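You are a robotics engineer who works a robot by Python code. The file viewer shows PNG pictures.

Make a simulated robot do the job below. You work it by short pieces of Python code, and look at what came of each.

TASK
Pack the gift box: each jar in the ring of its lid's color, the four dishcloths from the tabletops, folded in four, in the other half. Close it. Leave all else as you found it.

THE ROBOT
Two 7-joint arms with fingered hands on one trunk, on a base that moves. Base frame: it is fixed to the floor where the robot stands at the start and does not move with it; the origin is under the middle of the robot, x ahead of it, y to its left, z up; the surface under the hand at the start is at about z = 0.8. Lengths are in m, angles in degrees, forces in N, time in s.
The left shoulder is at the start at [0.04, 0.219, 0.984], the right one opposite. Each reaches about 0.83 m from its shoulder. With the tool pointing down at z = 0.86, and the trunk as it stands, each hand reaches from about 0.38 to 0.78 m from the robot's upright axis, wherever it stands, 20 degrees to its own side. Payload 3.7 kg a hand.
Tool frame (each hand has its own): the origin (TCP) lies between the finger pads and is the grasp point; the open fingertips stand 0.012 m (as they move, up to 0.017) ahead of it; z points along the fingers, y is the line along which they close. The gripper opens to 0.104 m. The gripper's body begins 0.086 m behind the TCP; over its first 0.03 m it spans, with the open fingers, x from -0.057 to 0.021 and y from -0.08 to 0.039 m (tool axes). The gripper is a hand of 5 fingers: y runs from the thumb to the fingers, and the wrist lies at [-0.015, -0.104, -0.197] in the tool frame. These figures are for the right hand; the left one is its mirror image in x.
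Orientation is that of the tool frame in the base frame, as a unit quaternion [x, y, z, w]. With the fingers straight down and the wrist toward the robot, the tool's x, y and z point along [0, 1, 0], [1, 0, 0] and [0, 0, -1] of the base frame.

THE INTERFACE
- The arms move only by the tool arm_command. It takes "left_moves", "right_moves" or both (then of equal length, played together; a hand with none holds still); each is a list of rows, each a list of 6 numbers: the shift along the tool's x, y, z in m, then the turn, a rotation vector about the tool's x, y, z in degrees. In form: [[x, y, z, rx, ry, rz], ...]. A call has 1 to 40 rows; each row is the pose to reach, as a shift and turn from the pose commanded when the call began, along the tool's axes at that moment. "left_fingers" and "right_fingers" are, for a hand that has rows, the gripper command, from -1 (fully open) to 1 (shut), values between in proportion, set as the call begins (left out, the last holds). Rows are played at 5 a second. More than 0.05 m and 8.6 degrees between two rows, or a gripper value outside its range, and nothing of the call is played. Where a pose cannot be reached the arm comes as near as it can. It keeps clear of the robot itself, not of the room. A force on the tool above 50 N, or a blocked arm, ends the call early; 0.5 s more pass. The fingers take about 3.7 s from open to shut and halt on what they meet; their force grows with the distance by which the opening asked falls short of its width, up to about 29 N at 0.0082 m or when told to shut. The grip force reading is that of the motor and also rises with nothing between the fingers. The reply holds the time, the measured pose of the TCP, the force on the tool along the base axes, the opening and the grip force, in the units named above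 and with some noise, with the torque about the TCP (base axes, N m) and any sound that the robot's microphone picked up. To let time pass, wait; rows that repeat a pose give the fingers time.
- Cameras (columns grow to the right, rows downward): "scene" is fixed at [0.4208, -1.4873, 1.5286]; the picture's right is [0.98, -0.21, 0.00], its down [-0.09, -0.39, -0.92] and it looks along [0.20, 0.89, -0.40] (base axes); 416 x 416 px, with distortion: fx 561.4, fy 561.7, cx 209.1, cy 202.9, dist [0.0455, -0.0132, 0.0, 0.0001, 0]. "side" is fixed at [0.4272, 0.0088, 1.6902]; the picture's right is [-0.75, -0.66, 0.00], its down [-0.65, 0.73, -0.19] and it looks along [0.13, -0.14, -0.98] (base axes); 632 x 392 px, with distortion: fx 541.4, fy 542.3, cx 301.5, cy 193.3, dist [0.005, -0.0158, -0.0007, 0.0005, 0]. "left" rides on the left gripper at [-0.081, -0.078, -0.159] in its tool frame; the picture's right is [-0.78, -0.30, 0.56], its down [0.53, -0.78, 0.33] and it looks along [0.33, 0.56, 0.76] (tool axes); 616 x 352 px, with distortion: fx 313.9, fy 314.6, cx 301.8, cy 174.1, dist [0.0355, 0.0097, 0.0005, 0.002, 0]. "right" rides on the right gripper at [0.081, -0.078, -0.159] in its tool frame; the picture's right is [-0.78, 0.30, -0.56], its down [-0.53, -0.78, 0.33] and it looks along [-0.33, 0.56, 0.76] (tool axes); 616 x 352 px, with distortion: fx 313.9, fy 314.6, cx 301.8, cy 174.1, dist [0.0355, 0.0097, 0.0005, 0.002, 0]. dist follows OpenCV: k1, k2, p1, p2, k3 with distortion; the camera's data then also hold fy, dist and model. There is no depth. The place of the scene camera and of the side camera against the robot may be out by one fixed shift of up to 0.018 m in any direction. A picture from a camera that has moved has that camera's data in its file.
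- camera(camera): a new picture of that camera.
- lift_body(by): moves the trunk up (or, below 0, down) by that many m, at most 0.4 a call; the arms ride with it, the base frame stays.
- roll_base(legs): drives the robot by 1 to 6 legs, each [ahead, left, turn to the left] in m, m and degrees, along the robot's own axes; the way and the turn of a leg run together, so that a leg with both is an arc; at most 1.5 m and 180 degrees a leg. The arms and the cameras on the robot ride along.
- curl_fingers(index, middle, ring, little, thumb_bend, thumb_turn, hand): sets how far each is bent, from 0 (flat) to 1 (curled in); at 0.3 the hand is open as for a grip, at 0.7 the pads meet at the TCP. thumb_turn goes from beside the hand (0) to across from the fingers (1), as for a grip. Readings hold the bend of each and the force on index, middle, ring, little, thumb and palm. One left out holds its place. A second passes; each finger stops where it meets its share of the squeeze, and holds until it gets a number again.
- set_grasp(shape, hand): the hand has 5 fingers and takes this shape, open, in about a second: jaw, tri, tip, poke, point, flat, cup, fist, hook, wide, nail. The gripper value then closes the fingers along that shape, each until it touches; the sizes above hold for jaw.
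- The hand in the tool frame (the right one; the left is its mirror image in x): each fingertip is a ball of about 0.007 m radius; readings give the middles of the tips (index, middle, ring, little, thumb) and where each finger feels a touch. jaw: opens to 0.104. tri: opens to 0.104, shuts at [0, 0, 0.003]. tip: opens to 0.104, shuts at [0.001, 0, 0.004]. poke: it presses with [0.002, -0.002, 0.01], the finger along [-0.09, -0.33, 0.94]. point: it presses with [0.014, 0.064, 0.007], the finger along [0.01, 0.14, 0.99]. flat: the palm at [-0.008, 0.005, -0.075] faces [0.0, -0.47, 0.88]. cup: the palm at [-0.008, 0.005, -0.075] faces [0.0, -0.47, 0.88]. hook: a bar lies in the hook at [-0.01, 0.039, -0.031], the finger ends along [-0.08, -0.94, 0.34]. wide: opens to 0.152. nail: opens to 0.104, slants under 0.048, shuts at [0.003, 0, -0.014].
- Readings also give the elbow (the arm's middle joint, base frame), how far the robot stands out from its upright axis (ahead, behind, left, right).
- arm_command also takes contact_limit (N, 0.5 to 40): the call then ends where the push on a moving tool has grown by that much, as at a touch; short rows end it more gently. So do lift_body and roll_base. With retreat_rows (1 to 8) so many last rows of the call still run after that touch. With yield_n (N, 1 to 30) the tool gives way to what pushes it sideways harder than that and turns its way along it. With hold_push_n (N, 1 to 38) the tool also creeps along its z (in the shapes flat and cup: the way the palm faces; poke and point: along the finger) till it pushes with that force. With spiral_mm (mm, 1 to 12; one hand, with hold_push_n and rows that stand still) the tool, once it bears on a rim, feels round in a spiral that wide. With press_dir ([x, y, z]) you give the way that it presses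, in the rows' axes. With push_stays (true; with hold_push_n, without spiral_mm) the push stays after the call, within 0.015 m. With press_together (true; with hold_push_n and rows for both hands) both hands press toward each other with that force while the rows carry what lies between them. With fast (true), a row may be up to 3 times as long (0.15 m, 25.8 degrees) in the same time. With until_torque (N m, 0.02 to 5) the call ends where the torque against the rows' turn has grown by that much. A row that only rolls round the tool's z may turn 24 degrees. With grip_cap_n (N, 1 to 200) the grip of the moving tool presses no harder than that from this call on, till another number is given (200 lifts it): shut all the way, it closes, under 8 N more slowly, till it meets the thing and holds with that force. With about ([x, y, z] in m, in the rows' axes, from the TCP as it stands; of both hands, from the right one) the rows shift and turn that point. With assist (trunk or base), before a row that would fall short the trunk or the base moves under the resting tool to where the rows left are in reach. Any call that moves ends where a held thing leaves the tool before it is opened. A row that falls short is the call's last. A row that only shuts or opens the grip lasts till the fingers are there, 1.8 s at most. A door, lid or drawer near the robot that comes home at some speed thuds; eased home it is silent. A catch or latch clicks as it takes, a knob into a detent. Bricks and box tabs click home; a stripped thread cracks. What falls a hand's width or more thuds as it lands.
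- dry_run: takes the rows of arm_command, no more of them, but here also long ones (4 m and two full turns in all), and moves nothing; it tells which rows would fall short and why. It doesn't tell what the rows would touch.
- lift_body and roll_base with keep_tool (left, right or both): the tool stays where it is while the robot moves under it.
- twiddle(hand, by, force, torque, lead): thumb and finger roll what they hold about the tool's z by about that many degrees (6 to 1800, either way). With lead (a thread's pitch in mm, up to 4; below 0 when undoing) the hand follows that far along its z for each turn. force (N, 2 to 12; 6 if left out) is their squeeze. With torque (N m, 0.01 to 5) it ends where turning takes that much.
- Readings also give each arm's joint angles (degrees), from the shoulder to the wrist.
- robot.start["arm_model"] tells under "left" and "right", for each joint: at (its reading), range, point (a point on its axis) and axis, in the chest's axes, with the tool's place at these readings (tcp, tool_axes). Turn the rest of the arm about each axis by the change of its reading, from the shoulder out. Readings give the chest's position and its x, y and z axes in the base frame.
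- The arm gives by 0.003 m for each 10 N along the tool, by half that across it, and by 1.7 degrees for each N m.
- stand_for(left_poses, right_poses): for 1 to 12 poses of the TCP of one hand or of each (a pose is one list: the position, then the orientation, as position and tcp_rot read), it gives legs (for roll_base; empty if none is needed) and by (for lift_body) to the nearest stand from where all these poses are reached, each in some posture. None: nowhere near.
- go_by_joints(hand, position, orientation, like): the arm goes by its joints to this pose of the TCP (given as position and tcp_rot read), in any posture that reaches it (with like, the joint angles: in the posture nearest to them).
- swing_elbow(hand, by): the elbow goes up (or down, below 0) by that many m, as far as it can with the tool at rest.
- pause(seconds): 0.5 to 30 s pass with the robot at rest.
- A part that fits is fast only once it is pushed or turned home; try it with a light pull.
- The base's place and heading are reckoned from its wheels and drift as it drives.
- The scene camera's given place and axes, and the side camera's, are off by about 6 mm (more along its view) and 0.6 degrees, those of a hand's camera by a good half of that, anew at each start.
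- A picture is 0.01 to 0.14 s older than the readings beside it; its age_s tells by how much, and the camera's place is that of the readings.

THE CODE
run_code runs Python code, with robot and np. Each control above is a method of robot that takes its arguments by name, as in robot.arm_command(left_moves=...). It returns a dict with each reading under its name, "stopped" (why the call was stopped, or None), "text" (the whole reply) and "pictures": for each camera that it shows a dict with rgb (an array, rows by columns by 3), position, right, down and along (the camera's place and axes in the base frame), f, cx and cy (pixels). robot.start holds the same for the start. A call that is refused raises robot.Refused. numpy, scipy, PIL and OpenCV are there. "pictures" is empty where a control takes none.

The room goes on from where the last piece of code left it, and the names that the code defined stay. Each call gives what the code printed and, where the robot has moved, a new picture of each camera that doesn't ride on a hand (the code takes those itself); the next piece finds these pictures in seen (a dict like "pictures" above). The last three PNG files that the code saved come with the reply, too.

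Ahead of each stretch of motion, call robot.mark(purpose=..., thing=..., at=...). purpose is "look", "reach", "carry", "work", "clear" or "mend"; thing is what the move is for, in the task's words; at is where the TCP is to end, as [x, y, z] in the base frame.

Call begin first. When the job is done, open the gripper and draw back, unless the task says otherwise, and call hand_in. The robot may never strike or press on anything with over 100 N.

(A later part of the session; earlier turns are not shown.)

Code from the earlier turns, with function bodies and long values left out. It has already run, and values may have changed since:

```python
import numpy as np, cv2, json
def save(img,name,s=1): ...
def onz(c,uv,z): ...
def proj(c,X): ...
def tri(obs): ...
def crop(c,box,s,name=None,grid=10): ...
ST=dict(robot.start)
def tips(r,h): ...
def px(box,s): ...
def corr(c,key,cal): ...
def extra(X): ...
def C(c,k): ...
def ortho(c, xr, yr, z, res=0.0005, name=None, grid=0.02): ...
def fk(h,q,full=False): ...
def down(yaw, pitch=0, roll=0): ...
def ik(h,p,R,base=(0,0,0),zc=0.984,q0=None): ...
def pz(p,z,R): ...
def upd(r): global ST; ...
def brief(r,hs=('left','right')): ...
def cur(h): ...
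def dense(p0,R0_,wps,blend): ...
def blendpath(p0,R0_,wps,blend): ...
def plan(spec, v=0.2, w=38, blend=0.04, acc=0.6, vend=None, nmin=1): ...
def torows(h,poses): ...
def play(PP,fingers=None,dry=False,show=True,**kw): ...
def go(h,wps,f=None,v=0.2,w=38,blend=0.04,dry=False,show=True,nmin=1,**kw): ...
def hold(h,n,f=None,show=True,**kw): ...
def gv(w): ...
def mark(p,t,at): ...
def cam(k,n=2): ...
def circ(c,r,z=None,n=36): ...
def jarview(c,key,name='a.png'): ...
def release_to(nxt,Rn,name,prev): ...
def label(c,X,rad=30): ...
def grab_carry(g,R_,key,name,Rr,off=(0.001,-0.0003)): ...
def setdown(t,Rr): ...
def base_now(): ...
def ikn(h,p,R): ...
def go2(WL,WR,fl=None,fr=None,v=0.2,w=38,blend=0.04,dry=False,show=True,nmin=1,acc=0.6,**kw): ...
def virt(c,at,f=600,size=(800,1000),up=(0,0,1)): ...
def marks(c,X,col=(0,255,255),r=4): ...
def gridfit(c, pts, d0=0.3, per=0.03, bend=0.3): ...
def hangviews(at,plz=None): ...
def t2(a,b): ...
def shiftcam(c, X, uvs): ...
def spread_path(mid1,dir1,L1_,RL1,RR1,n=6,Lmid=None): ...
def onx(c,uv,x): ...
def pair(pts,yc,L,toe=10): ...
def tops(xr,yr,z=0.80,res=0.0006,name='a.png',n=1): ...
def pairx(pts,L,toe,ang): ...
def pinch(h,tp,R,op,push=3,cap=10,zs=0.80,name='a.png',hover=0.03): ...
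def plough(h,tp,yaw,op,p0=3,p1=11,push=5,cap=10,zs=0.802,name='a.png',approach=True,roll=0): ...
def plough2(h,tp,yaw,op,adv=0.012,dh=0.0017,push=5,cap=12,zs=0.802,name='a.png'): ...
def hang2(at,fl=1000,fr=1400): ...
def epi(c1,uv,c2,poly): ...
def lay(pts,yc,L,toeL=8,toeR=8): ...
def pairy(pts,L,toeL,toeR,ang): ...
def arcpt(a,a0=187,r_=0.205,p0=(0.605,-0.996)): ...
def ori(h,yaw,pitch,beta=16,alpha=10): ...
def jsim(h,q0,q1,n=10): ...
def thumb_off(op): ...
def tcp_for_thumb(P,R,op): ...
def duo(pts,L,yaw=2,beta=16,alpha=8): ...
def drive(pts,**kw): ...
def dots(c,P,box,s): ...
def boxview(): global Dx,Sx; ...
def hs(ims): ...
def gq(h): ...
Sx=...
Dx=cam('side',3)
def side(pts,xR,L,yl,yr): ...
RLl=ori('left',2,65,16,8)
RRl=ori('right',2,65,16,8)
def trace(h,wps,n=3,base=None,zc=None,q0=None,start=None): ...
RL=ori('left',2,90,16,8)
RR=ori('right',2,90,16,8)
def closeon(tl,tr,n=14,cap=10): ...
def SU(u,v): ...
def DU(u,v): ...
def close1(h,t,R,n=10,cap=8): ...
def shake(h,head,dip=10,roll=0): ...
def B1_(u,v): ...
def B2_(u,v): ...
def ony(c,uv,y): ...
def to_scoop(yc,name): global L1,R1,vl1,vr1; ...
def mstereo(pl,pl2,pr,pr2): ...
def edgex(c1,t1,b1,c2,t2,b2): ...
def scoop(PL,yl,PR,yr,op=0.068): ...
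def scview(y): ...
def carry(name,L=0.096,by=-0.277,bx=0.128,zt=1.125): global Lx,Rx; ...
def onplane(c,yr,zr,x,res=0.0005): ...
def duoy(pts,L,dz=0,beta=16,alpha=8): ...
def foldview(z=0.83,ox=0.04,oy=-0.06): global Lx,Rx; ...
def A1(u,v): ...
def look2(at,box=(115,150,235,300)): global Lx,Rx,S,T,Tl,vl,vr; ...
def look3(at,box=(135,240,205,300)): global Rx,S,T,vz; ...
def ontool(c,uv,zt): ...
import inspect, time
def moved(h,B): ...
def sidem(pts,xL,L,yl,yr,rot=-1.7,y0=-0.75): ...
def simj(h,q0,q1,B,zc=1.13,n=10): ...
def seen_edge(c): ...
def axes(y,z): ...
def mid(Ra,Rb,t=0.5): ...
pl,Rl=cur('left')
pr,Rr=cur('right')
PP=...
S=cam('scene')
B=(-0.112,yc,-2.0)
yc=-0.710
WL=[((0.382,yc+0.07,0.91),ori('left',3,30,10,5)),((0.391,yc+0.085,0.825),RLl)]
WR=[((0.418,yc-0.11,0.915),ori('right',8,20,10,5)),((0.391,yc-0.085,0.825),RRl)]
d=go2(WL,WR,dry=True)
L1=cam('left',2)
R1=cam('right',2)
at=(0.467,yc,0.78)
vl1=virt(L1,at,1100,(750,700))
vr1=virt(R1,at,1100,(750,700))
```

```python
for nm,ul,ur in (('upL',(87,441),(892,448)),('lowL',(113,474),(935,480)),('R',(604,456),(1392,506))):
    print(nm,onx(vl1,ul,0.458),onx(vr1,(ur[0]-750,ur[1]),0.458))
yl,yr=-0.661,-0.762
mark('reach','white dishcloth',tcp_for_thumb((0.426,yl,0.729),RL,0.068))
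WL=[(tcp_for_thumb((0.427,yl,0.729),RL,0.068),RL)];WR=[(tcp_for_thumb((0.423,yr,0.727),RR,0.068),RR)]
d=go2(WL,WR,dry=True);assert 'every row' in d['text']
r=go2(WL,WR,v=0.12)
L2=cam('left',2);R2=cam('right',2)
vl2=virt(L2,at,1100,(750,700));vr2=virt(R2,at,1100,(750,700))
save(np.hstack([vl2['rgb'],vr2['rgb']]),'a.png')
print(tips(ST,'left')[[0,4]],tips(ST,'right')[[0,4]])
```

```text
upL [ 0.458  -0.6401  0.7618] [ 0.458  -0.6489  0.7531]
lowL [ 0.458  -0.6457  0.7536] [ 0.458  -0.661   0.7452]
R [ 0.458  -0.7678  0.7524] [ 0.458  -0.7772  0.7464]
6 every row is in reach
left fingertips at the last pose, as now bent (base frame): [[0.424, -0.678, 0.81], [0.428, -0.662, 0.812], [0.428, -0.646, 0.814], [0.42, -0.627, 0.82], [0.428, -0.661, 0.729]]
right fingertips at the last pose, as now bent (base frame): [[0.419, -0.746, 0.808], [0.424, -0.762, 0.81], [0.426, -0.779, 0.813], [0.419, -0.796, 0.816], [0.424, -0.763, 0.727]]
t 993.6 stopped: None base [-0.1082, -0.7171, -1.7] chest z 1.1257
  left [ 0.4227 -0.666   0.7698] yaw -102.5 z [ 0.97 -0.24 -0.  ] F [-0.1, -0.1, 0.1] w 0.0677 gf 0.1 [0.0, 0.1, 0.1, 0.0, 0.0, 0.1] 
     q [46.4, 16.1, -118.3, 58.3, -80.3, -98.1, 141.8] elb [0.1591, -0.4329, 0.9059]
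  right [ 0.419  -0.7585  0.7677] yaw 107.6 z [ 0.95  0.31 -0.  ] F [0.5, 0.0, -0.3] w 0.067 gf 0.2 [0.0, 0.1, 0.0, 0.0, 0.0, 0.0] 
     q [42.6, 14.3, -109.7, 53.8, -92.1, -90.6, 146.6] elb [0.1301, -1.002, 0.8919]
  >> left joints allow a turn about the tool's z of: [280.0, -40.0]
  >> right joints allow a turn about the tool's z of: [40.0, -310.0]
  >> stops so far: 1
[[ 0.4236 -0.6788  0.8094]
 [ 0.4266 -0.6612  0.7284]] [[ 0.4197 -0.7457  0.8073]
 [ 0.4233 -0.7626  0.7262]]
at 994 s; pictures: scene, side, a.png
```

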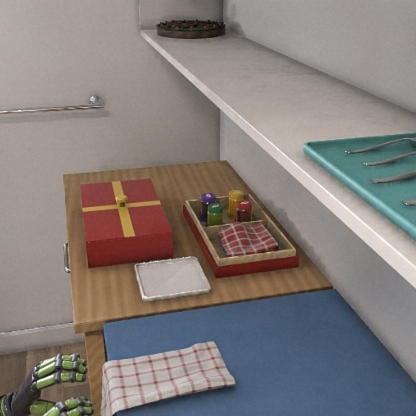

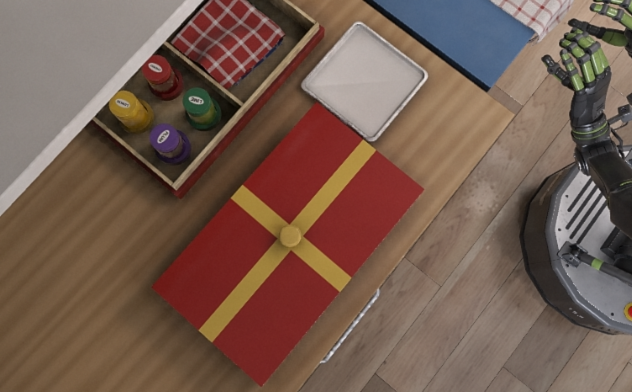

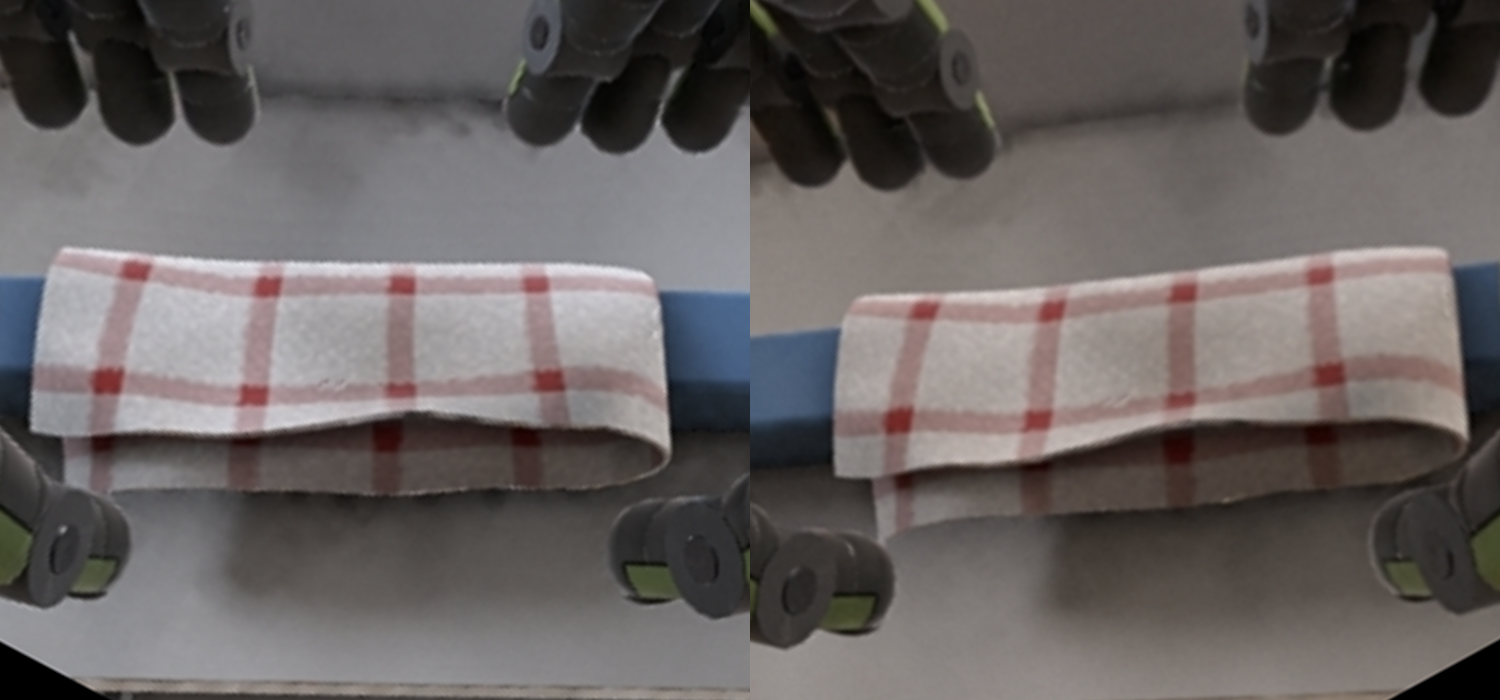

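```python
pl=dict(low1=(150,484),low2=(264,476),c1=(151,411),c4=(516,404),tube=(604,456))
pl2=dict(low1=(100,493),low2=(245,489),c1=(108,381),c4=(547,380),tube=(670,458))
pr=dict(low1=(952,489),low2=(1048,493),c1=(937,420),c4=(1283,439),tube=(1392,506))
pr2=dict(low1=(906,529),low2=(1038,515),c1=(899,419),c4=(1328,374),tube=(1467,445))
mstereo(pl,pl2,pr,pr2)
print(tri([(vr1,(1167-750,492)),(vr2,(1180-750,507))]),tri([(vr1,(1283-750,497)),(vr2,(1324-750,490))]))
edgex(vl1,(40,277),(40,368),vl2,(20,278),(20,370))
edgex(vl1,(660,273),(660,363),vl2,(700,292),(700,379))
edgex(vr1,(700,302),(700,399),vr2,(730,265),(730,368))
for x in (0.463,0.47,0.477):
    print(x,'L',onx(vl2,(120,491),x).round(4),'R',onx(vr2,(1390-750,483),x).round(4))
```

```text
low1 L [ 0.4693 -0.6543  0.748 ] 0.0003  R [ 0.4651 -0.6632  0.741 ] 0.0005
low2 L [ 0.4685 -0.6828  0.7489] 0.0009  R [ 0.4626 -0.6916  0.7424] 0.001
c1 L [ 0.4593 -0.6553  0.7682] 0.0005  R [ 0.455  -0.6636  0.7619] 0.0003
c4 L [ 0.453  -0.743   0.7678] 0.0006  R [ 0.4472 -0.7525  0.7634] 0.0
tube L [ 0.4559 -0.7673  0.7529] 0.0004  R [ 0.4498 -0.7772  0.7486] 0.0001
(array([ 0.4665, -0.7214,  0.7438]), [0.0001, 0.0001]) (array([ 0.4639, -0.7509,  0.7452]), [0.0002, 0.0002])
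top 0.4741 0.7989
bot 0.4744 0.7767
top 0.4707 0.7979
bot 0.4663 0.7746
top 0.4651 0.7942
bot 0.4667 0.771
0.463 L [ 0.463  -0.6597  0.7466] R [ 0.463  -0.7637  0.7459]
0.47 L [ 0.47   -0.6584  0.7488] R [ 0.47   -0.7644  0.748 ]
0.477 L [ 0.477  -0.6571  0.7509] R [ 0.477  -0.7651  0.7501]
at 994 s; pictures: none, as the robot has not moved
```

```python
yl,yr=-0.662,-0.762
mark('reach','white dishcloth',tcp_for_thumb((0.449,yl,0.772),RL,0.068))
r=scoop([(0.461,0.732),(0.482,0.736),(0.479,0.752),(0.465,0.764),(0.449,0.772)],yl,[(0.451,0.730),(0.475,0.734),(0.471,0.750),(0.457,0.764),(0.443,0.774)],yr)
print(tips(ST,'left')[[0,4]],tips(ST,'right')[[0,4]])
```

```text
t 998.4 stopped: None base [-0.1082, -0.7171, -1.7] chest z 1.1262
  left [ 0.4451 -0.6668  0.8129] yaw -102.4 z [ 0.97 -0.24 -0.  ] F [0.1, 0.3, 0.0] w 0.0677 gf 0.1 [0.0, 0.0, 0.1, 0.0, 0.0, 0.0] 
     q [52.3, 19.8, -117.3, 67.1, -79.0, -94.7, 138.1] elb [0.1769, -0.414, 0.9332]
  right [ 0.4394 -0.7581  0.8157] yaw 107.6 z [ 0.95  0.31 -0.  ] F [-0.6, 0.2, -0.2] w 0.067 gf 0.1 [0.0, 0.0, 0.1, 0.1, 0.1, 0.0] 
     q [48.8, 18.8, -109.2, 64.8, -89.6, -86.6, 141.8] elb [0.1491, -1.0271, 0.92]
  >> left joints allow a turn about the tool's z of: [280.0, -60.0]
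  >> right joints allow a turn about the tool's z of: [60.0, -310.0]
  >> stops so far: 1
[[ 0.446  -0.6796  0.8525]
 [ 0.449  -0.662   0.7715]] [[ 0.4402 -0.7454  0.8553]
 [ 0.4437 -0.7622  0.7742]]
at 998 s; pictures: scene, side, a.png
```

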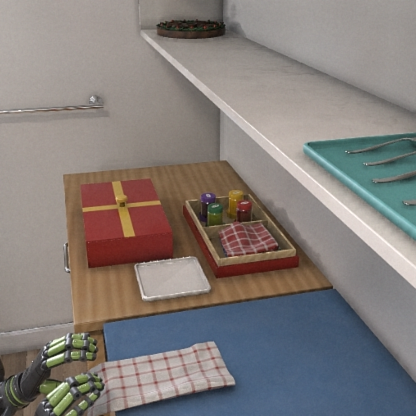

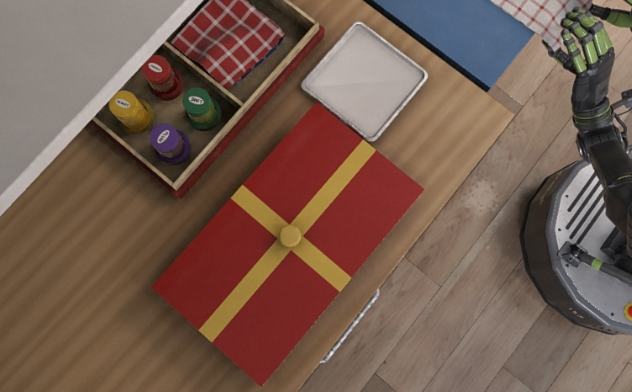

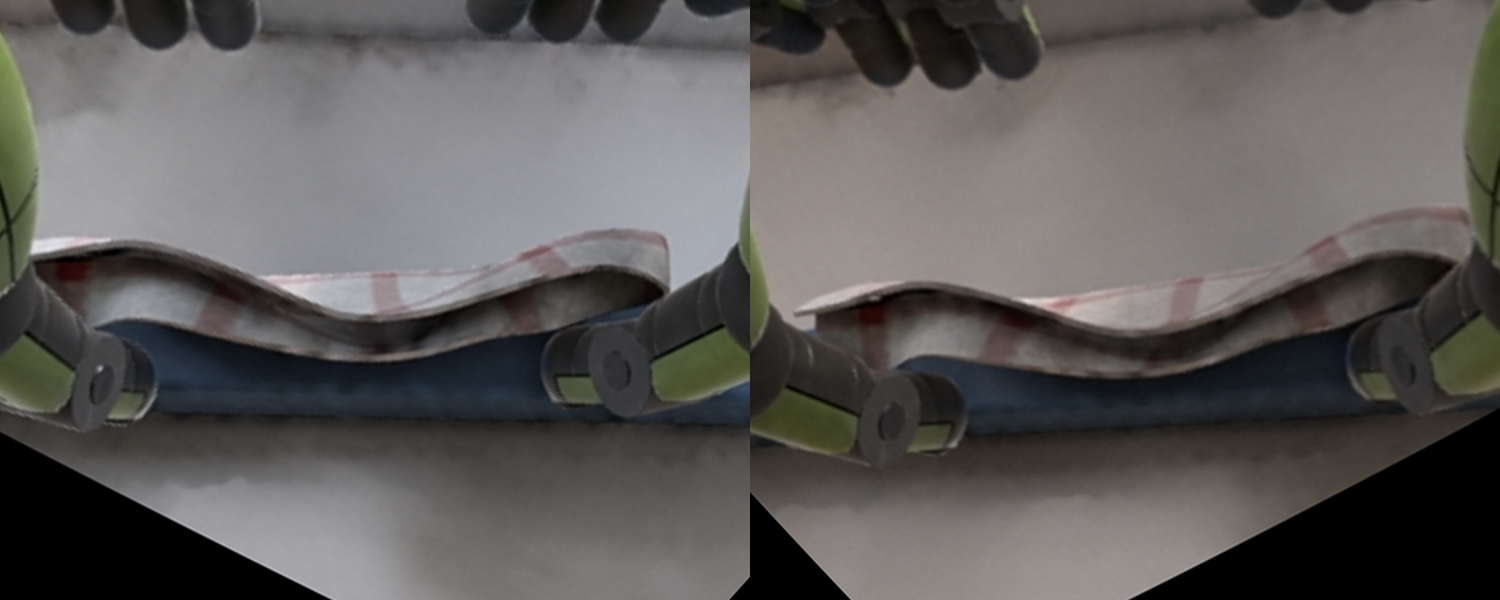

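```python
r=closeon((0.453,yl,0.785),(0.445,yr,0.785))
print(gq('left'),gq('right'))
scview((yl+yr)/2)
```

```text
t 1001.7 stopped: None base [-0.1082, -0.7171, -1.7] chest z 1.1262
  left [ 0.4501 -0.6627  0.7932] yaw -102.1 z [ 0.97 -0.24 -0.  ] F [0.2, -1.1, 0.2] w 0.0 gf 9.7 [0.0, 0.0, 0.0, 0.0, 0.0, 0.0] 
     q [49.8, 17.5, -117.0, 60.0, -79.5, -94.8, 142.3] elb [0.1709, -0.426, 0.9211]
  right [ 0.4425 -0.7623  0.7936] yaw 107.6 z [ 0.95  0.31 -0.  ] F [-0.1, 0.7, 0.3] w 0.0 gf 9.6 [0.0, 0.0, 0.0, 0.0, 0.0, 0.1] 
     q [46.5, 16.1, -109.3, 57.2, -90.5, -87.8, 146.2] elb [0.1441, -1.0121, 0.909]
  >> left joints allow a turn about the tool's z of: [310.0, -50.0]
  >> right joints allow a turn about the tool's z of: [40.0, -310.0]
  >> stops so far: 1
{'dy': 0.0144, 'splay': 0.0184, 'di': 0.016, 'dm': 0.0183, 'gf': 9.7} {'dy': 0.0124, 'splay': 0.0179, 'di': 0.0148, 'dm': 0.016, 'gf': 9.6}
at 1002 s; pictures: scene, side, a.png
```

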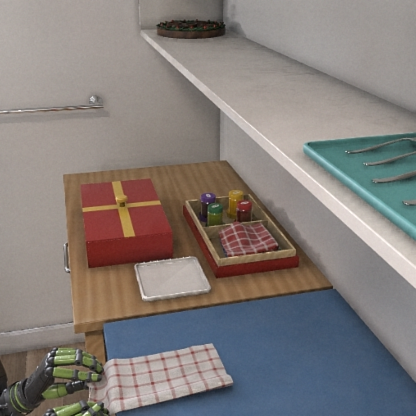

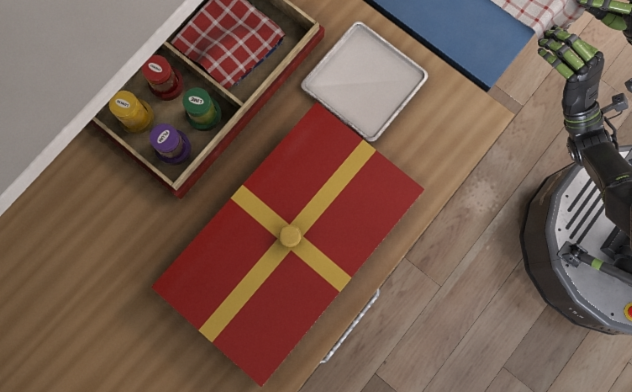

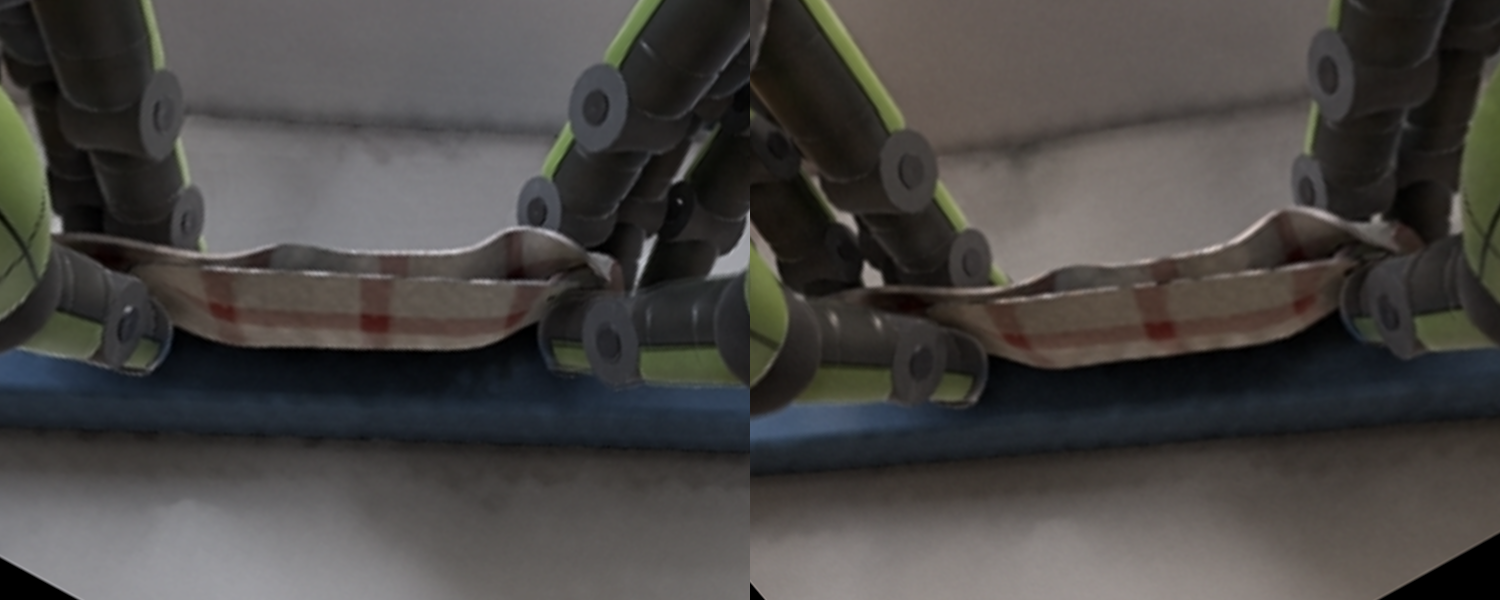

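```python
name='white dishcloth';L=0.099;zt=1.127
y=(cur('left')[0][1]+cur('right')[0][1])/2;x0=0.022
mark('carry',name,[0.73,-0.32,zt])
WL,WR=duo([(0.43+x0,y,0.84,86),(0.452+x0,y,0.95,68),(0.458+x0,y,1.06,55),(0.44+x0,y,zt,46)],L,yaw=-3)
d=go2(WL,WR,dry=True);assert 'every row' in d['text']
r=go2(WL,WR,v=0.16,show=False)
print(gq('left'),gq('right'))
assert gq('left')['gf']>6 and gq('right')['gf']>6
r=drive([(0.088,-0.49,-2.2),(0.160,-0.318,-2.2)])
print(gq('left'),gq('right'))
time.sleep(2.5)
Lx=cam('left',2);Rx=cam('right',2)
save(np.vstack([Lx['rgb'],Rx['rgb']]),'b.png',1.6)
boxview()
save(np.hstack([crop(Dx,(230,0,310,80),9,None,10),crop(Sx,(160,100,240,180),9,None,10)]),'c.png')
T=tips(ST,'left');Tr=tips(ST,'right')
for off in [(0.06,-0.07)]:
    print(off,proj(Dx,T-[off[0],off[1],0]).round(1).tolist())
    print(proj(Sx,Tr-[off[0],off[1],0]).round(1).tolist())
```

```text
11 every row is in reach
left fingertips at the last pose, as now bent (base frame): [[0.469, -0.671, 1.128], [0.475, -0.655, 1.126], [0.473, -0.637, 1.124], [0.472, -0.62, 1.132], [0.462, -0.663, 1.117]]
right fingertips at the last pose, as now bent (base frame): [[0.462, -0.754, 1.126], [0.467, -0.773, 1.125], [0.466, -0.788, 1.123], [0.49, -0.802, 1.163], [0.455, -0.763, 1.117]]
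{'dy': 0.0131, 'splay': 0.0187, 'di': 0.0146, 'dm': 0.0177, 'gf': 9.7} {'dy': 0.0117, 'splay': 0.0176, 'di': 0.0147, 'dm': 0.0147, 'gf': 9.4}
t 1009.1 stopped: None base [0.1518, -0.3218, -2.1] chest z 1.1265
  left [ 0.7272 -0.2719  1.1265] yaw -15.0 z [ 0.67 -0.32 -0.67] F [-0.4, -1.2, -0.6] w 0.0 gf 10.2 [0.0, 0.0, 0.0, 0.1, 0.0, 0.0] 
     q [112.9, 44.8, -106.1, 120.4, 14.6, -53.0, 101.0] elb [0.433, 0.0979, 1.2148]
  right [ 0.7216 -0.3715  1.127 ] yaw 7.9 z [ 0.71  0.23 -0.67] F [-0.1, 0.2, -0.3] w 0.0 gf 10.0 [0.1, 0.0, 0.0, 0.1, 0.0, 0.0] 
     q [94.5, 36.9, -84.2, 118.7, 15.2, -66.9, 86.8] elb [0.4449, -0.726, 1.1499]
  >> stops so far: 1
{'dy': 0.0131, 'splay': 0.0187, 'di': 0.0146, 'dm': 0.0177, 'gf': 10.2} {'dy': 0.0117, 'splay': 0.0176, 'di': 0.0147, 'dm': 0.0147, 'gf': 10.0}
(0.06, -0.07) [[279.2, 3.8], [264.3, 11.2], [255.6, 23.7], [244.7, 30.9], [278.2, 17.0]]
[[192.7, 143.0], [195.8, 146.4], [197.3, 149.2], [209.1, 133.0], [190.6, 148.4]]
at 1012 s; pictures: scene, side, b.png, a.png, c.png
```

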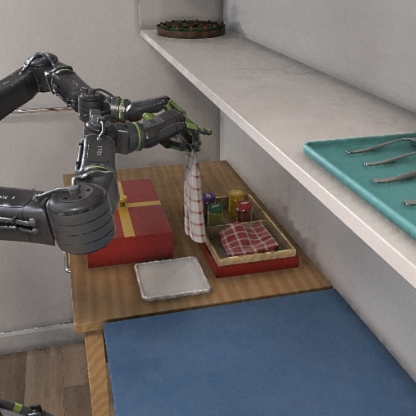

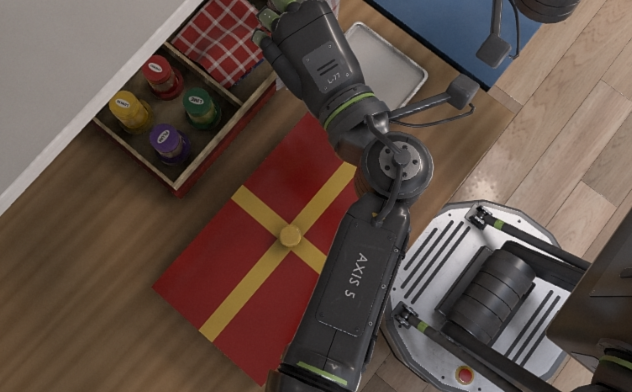

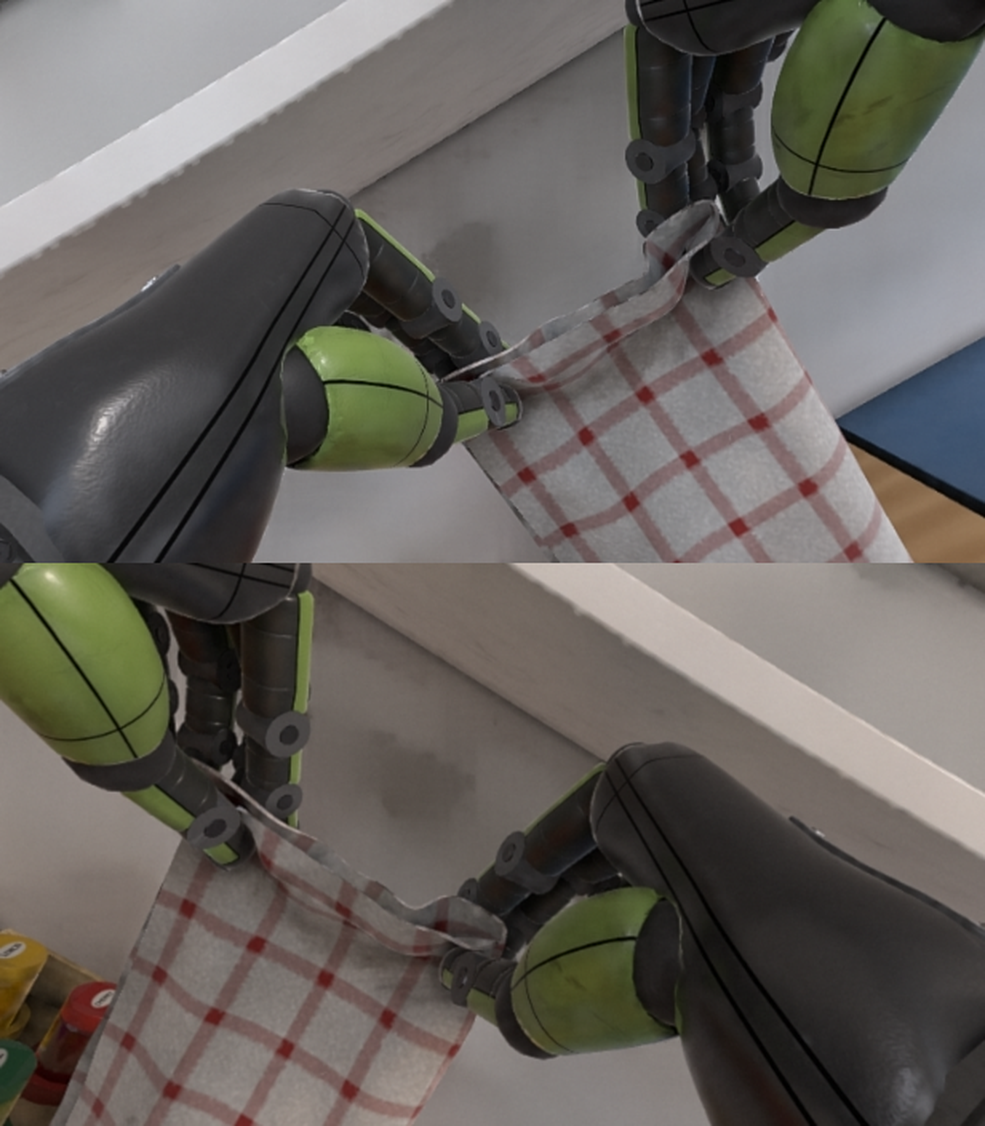

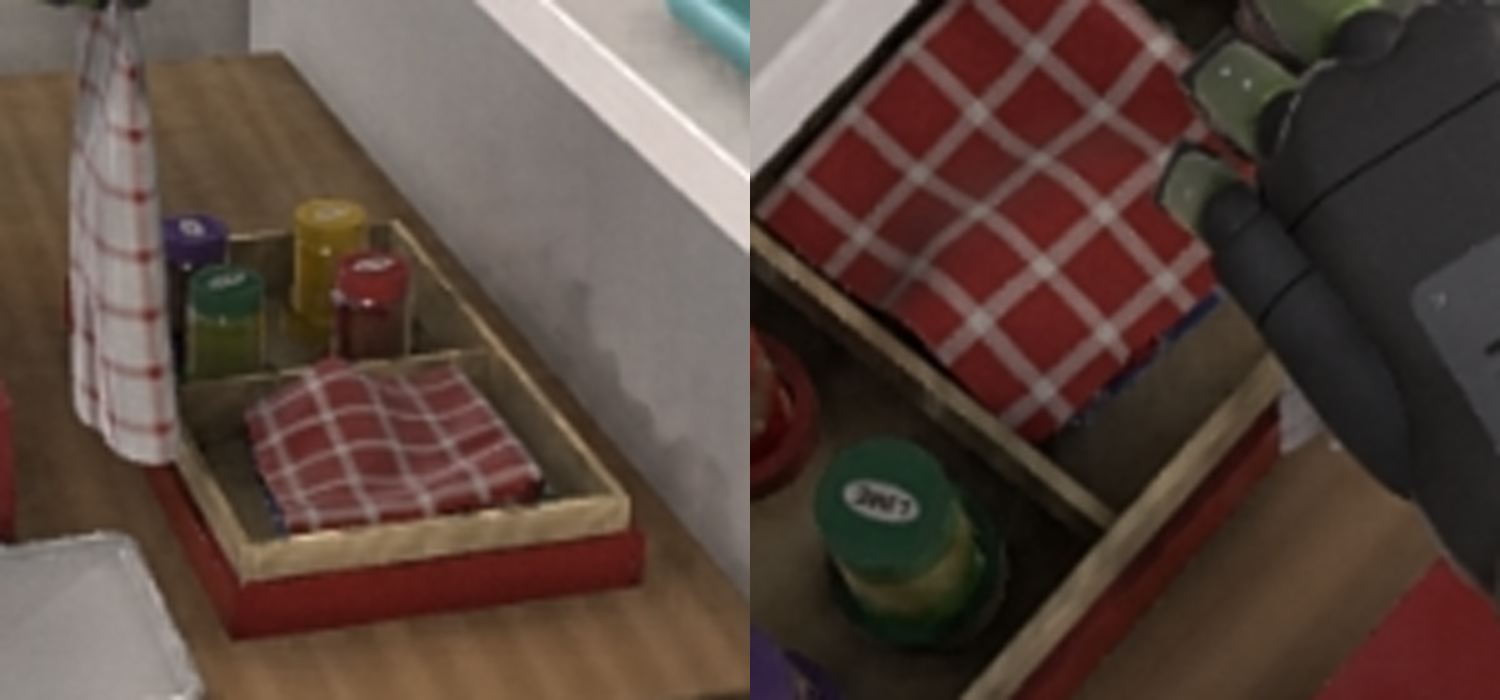

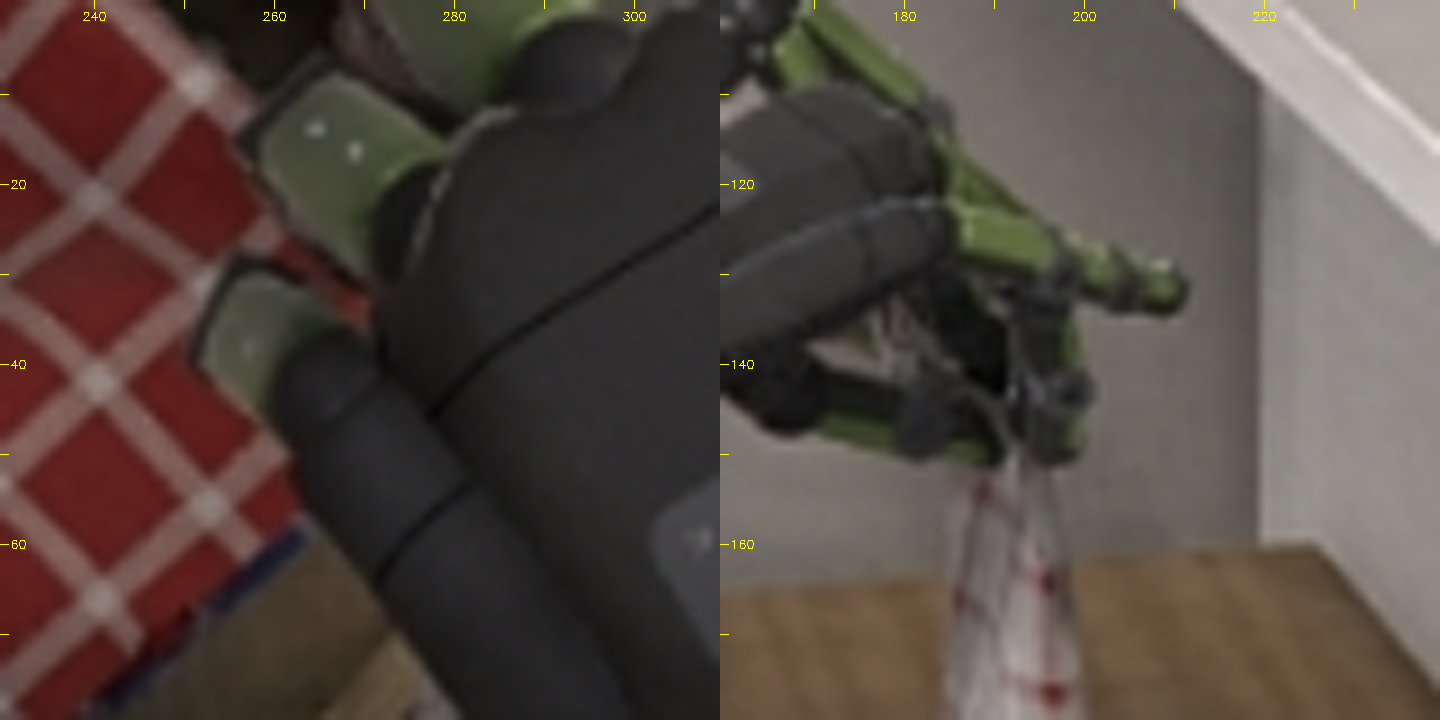

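```python
for nm,u in (('outer',(1283,452)),('inner',(1335,450))):
    print(nm,[onz(Dx,DU(*u),z).round(4) for z in (0.875,0.885)])
print(tri([(Sx,SU(76,412)),(Dx,DU(1335,450))]),tri([(Sx,SU(103,432)),(Dx,DU(1283,452))]))
print('right-bottom',[onz(Sx,SU(172,460),z).round(4) for z in (0.875,0.885,0.895)],[onz(Sx,SU(120,460),z).round(4) for z in (0.885,)])
for nm,us,ud in (('front-left',(246,413),(1037,445)),('far-left',(452,366),(760,215)),('hump',(333,362),(893,318)),('c1',(277,455),(1108,338)),('c2',(345,440),(1043,268)),('c3',(405,428),(975,207)),('c4',(348,468),(1103,212)),('c5',(468,430),(980,110))):
    print(nm,tri([(Sx,SU(*us)),(Dx,DU(*ud))]))
save(np.hstack([ortho(Lx,(0.80,1.04),(-0.60,-0.3),0.80,0.0006,None,0.02),ortho(Dx,(0.70,0.94),(-0.40,-0.10),0.845,0.0006,None,0.02)]),'b.png')
print((cur('left')[0]+cur('right')[0])/2-[0.063,-0.07,0])
```

```text
outer [array([ 0.6802, -0.1988,  0.875 ]), array([ 0.6772, -0.1961,  0.885 ])]
inner [array([ 0.6684, -0.2101,  0.875 ]), array([ 0.6655, -0.2074,  0.885 ])]
(array([ 0.6636, -0.2125,  0.8637]), [0.0077, 0.0077]) (array([ 0.6797, -0.2052,  0.8469]), [0.0085, 0.0085])
right-bottom [array([ 0.688 , -0.2994,  0.875 ]), array([ 0.6841, -0.3177,  0.885 ]), array([ 0.6801, -0.336 ,  0.895 ])] [array([ 0.6597, -0.3121,  0.885 ])]
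front-left (array([ 0.7596, -0.1594,  0.8226]), [0.0, 0.0])
far-left (array([ 0.8792, -0.1544,  0.836 ]), [0.001, 0.001])
hump (array([ 0.8127, -0.1549,  0.8471]), [0.0032, 0.0032])
c1 (array([ 0.7672, -0.2039,  0.8195]), [0.0015, 0.0015])
c2 (array([ 0.8016, -0.2069,  0.8248]), [0.001, 0.001])
c3 (array([ 0.8338, -0.2071,  0.8279]), [0.0019, 0.0019])
c4 (array([ 0.7976, -0.2351,  0.8244]), [0.0015, 0.0015])
c5 (array([ 0.8574, -0.2329,  0.8351]), [0.0054, 0.0054])
[ 0.6614 -0.2517  1.1267]
at 1012 s; pictures: b.png
```

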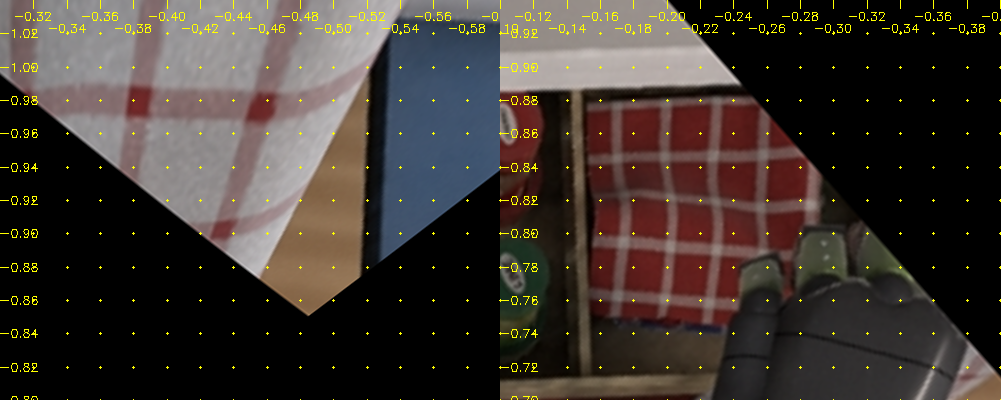

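```python
ox,oy=0.063,-0.073
pts=[(0.70,-0.240,1.120,45,-3),(0.735,-0.235,1.112,43,-4),(0.746,-0.234,1.095,41,-4)]
WL,WR=duoy([(x+ox,y+oy,z,p,w) for x,y,z,p,w in pts],0.099)
d=go2(WL,WR,v=0.07,blend=0.015,dry=True);assert 'every row' in d['text']
mark('carry','white dishcloth',WL[-1][0])
r=go2(WL,WR,v=0.07,blend=0.015)
print(gq('left'),gq('right'))
time.sleep(1.0)
foldview(0.85,ox,oy)
```

```text
8 every row is in reach
left fingertips at the last pose, as now bent (base frame): [[0.816, -0.267, 1.095], [0.823, -0.251, 1.094], [0.821, -0.233, 1.091], [0.821, -0.216, 1.1], [0.809, -0.258, 1.085]]
right fingertips at the last pose, as now bent (base frame): [[0.807, -0.349, 1.094], [0.811, -0.366, 1.091], [0.811, -0.382, 1.09], [0.838, -0.397, 1.128], [0.8, -0.358, 1.085]]
t 1014.1 stopped: None base [0.1518, -0.3219, -2.2] chest z 1.1224
  left [ 0.8124 -0.2584  1.095 ] yaw -14.6 z [ 0.61 -0.32 -0.73] F [-0.9, -1.2, -0.9] w 0.0 gf 9.8 [0.1, 0.0, 0.1, 0.0, 0.0, 0.0] 
     q [109.5, 39.9, -108.4, 100.0, 19.3, -36.7, 96.9] elb [0.453, 0.076, 1.202]
  right [ 0.8056 -0.357   1.0949] yaw 6.5 z [ 0.65  0.23 -0.73] F [0.3, -0.4, -0.1] w 0.0 gf 10.0 [0.1, 0.0, 0.1, 0.1, 0.0, 0.0] 
     q [93.4, 28.5, -86.4, 97.3, 19.2, -54.9, 83.6] elb [0.4691, -0.686, 1.1411]
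  >> left joints allow a turn about the tool's z of: [340.0, -150.0]
  >> right joints allow a turn about the tool's z of: [150.0, -160.0]
  >> stops so far: 1
{'dy': 0.0131, 'splay': 0.0187, 'di': 0.0146, 'dm': 0.0177, 'gf': 9.8} {'dy': 0.0117, 'splay': 0.0176, 'di': 0.0147, 'dm': 0.0147, 'gf': 10.0}
at 1015 s; pictures: scene, side, a.png, c.png, b.png
```

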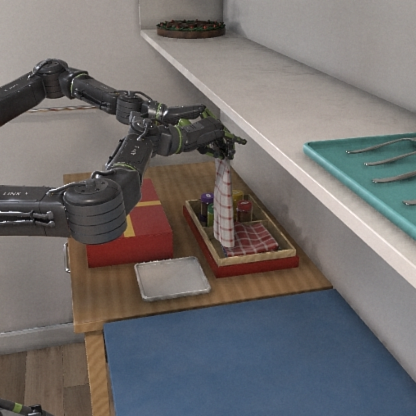

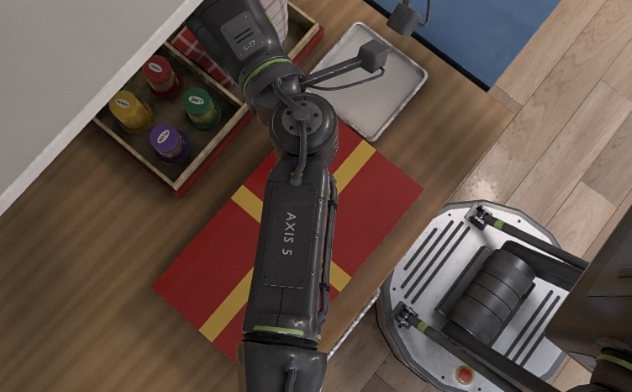

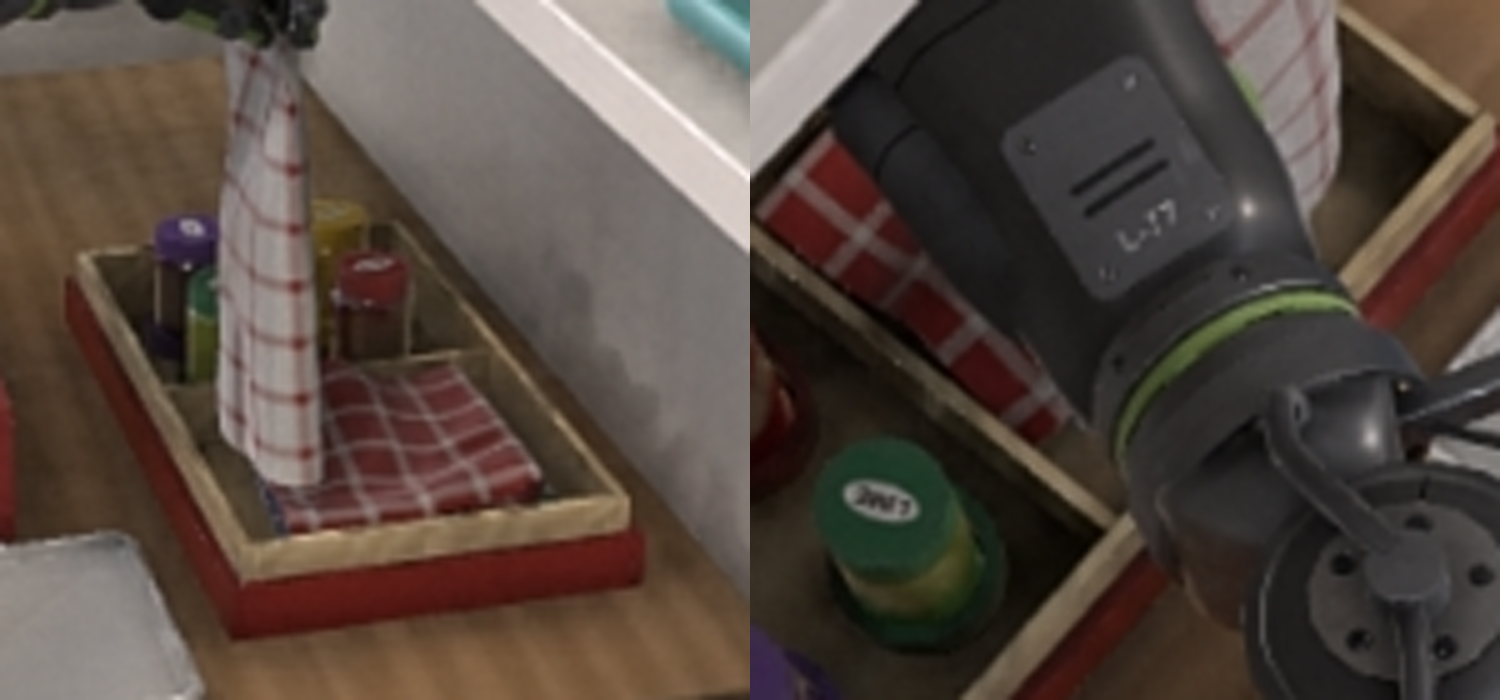

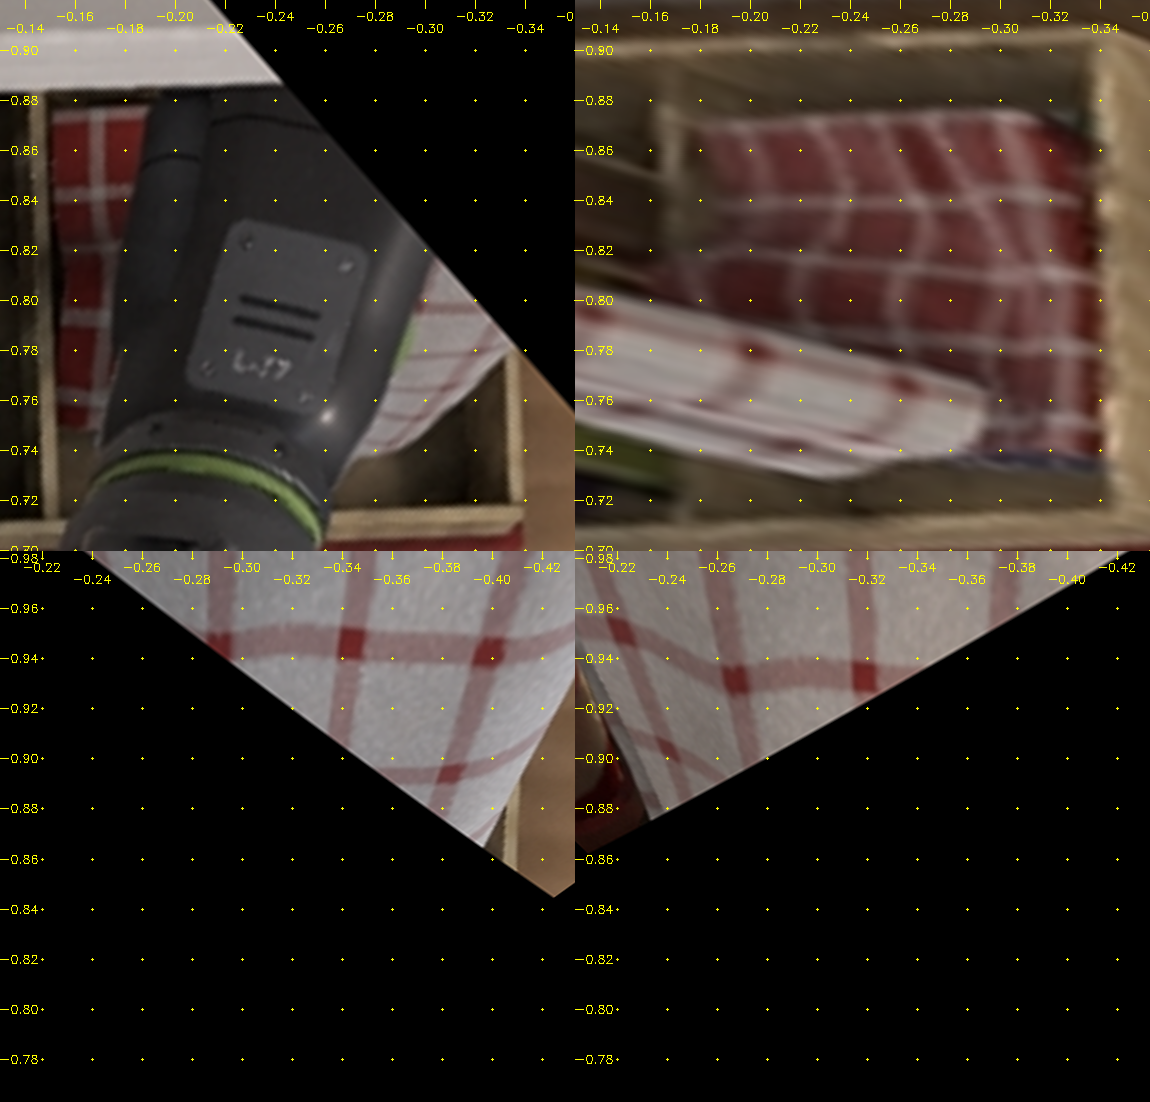

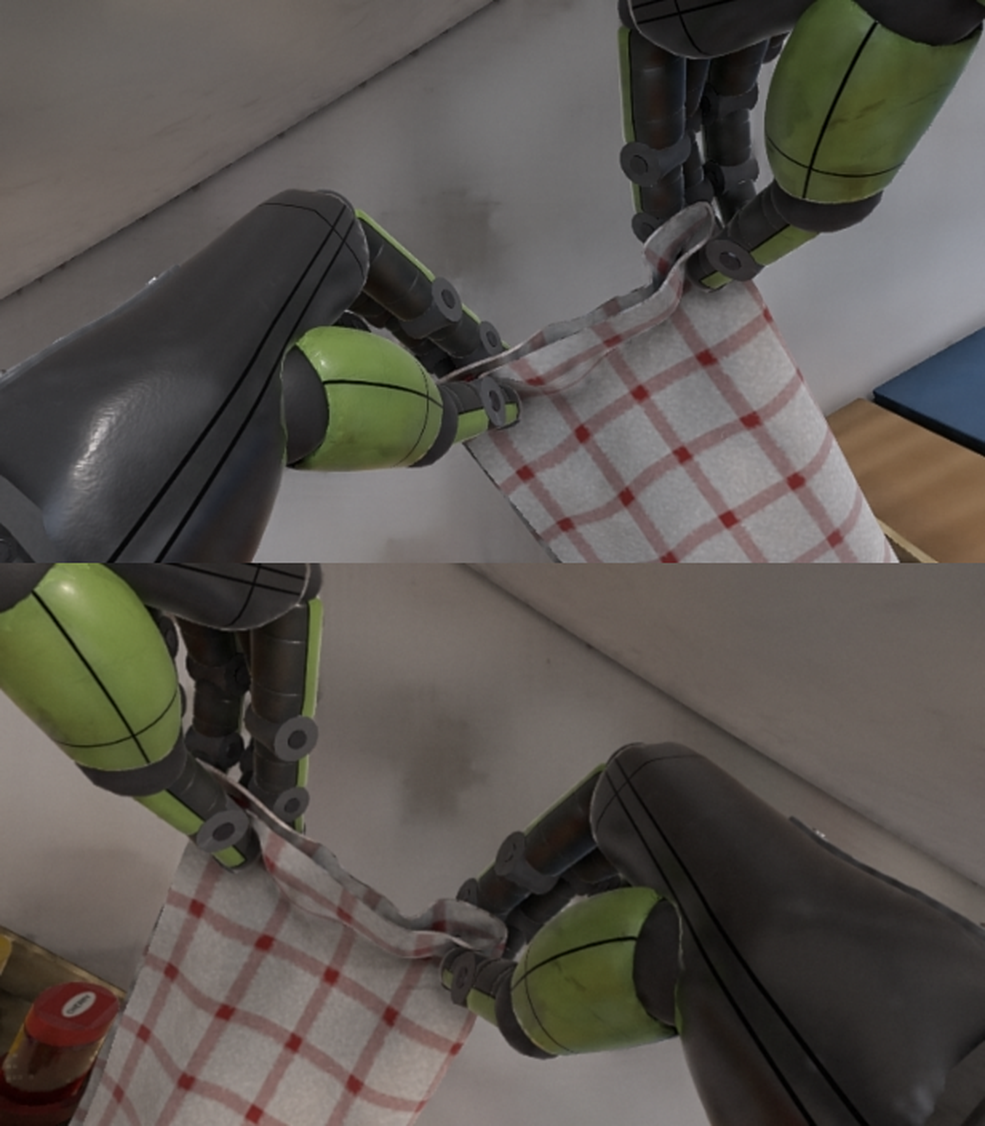

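```python
pts=[(0.757,-0.238,1.088,40,-4),(0.760,-0.240,1.069,40,-4),(0.782,-0.241,1.059,39,-4),(0.810,-0.242,1.045,37,-3.5),(0.845,-0.243,1.021,34,-3),(0.871,-0.244,0.991,31,-2.5),(0.882,-0.244,0.969,30,-2)]
WL,WR=duoy([(x+ox,y+oy,z,p,w) for x,y,z,p,w in pts],0.099,0.0)
trace('left',WL[-1:],6);trace('right',WR[-1:],6)
d=go2(WL,WR,v=0.06,blend=0.008,dry=True);assert 'every row' in d['text']
mark('work','white dishcloth',WL[-1][0])
r=go2(WL,WR,v=0.06,blend=0.008)
print(gq('left'),gq('right'))
foldview(0.84,ox,oy)
```

```text
left [ 0.947 -0.268  0.969] [  99.   13. -128.   48.   43.   -8.   92.] 0 [ 0.52 -0.06  1.16]
right [ 0.943 -0.366  0.969] [ 87.   8. -96.  42.  49. -20.  58.] 0 [ 0.5  -0.58  1.11]
17 every row is in reach
left fingertips at the last pose, as now bent (base frame): [[0.95, -0.277, 0.968], [0.956, -0.26, 0.966], [0.954, -0.242, 0.964], [0.955, -0.225, 0.973], [0.942, -0.268, 0.96]]
right fingertips at the last pose, as now bent (base frame): [[0.945, -0.359, 0.968], [0.948, -0.376, 0.964], [0.948, -0.392, 0.963], [0.983, -0.406, 0.994], [0.936, -0.368, 0.961]]
t 1019.7 stopped: None base [0.1518, -0.3219, -2.2] chest z 1.1191
  left [ 0.9465 -0.2678  0.9687] yaw -10.7 z [ 0.47 -0.29 -0.83] F [-0.8, -1.6, -1.5] w 0.0 gf 9.6 [0.0, 0.1, 0.0, 0.0, 0.0, 0.0] 
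     q [99.5, 14.1, -125.7, 49.7, 43.5, -9.1, 89.7] elb [0.5141, -0.0541, 1.1601]
  right [ 0.9432 -0.3668  0.9692] yaw 6.9 z [ 0.49  0.26 -0.83] F [0.5, 0.0, -0.5] w 0.0 gf 9.7 [0.0, 0.0, 0.0, 0.0, 0.1, 0.1] 
     q [88.8, 8.8, -98.2, 43.9, 46.7, -20.6, 62.3] elb [0.501, -0.583, 1.11]
  >> left joints allow a turn about the tool's z of: [30.0, -70.0]
  >> right joints allow a turn about the tool's z of: [50.0, 0.0]
  >> stops so far: 1
{'dy': 0.0131, 'splay': 0.0187, 'di': 0.0146, 'dm': 0.0177, 'gf': 9.6} {'dy': 0.0117, 'splay': 0.0176, 'di': 0.0147, 'dm': 0.0147, 'gf': 9.7}
at 1020 s; pictures: scene, side, a.png, c.png, b.png
```

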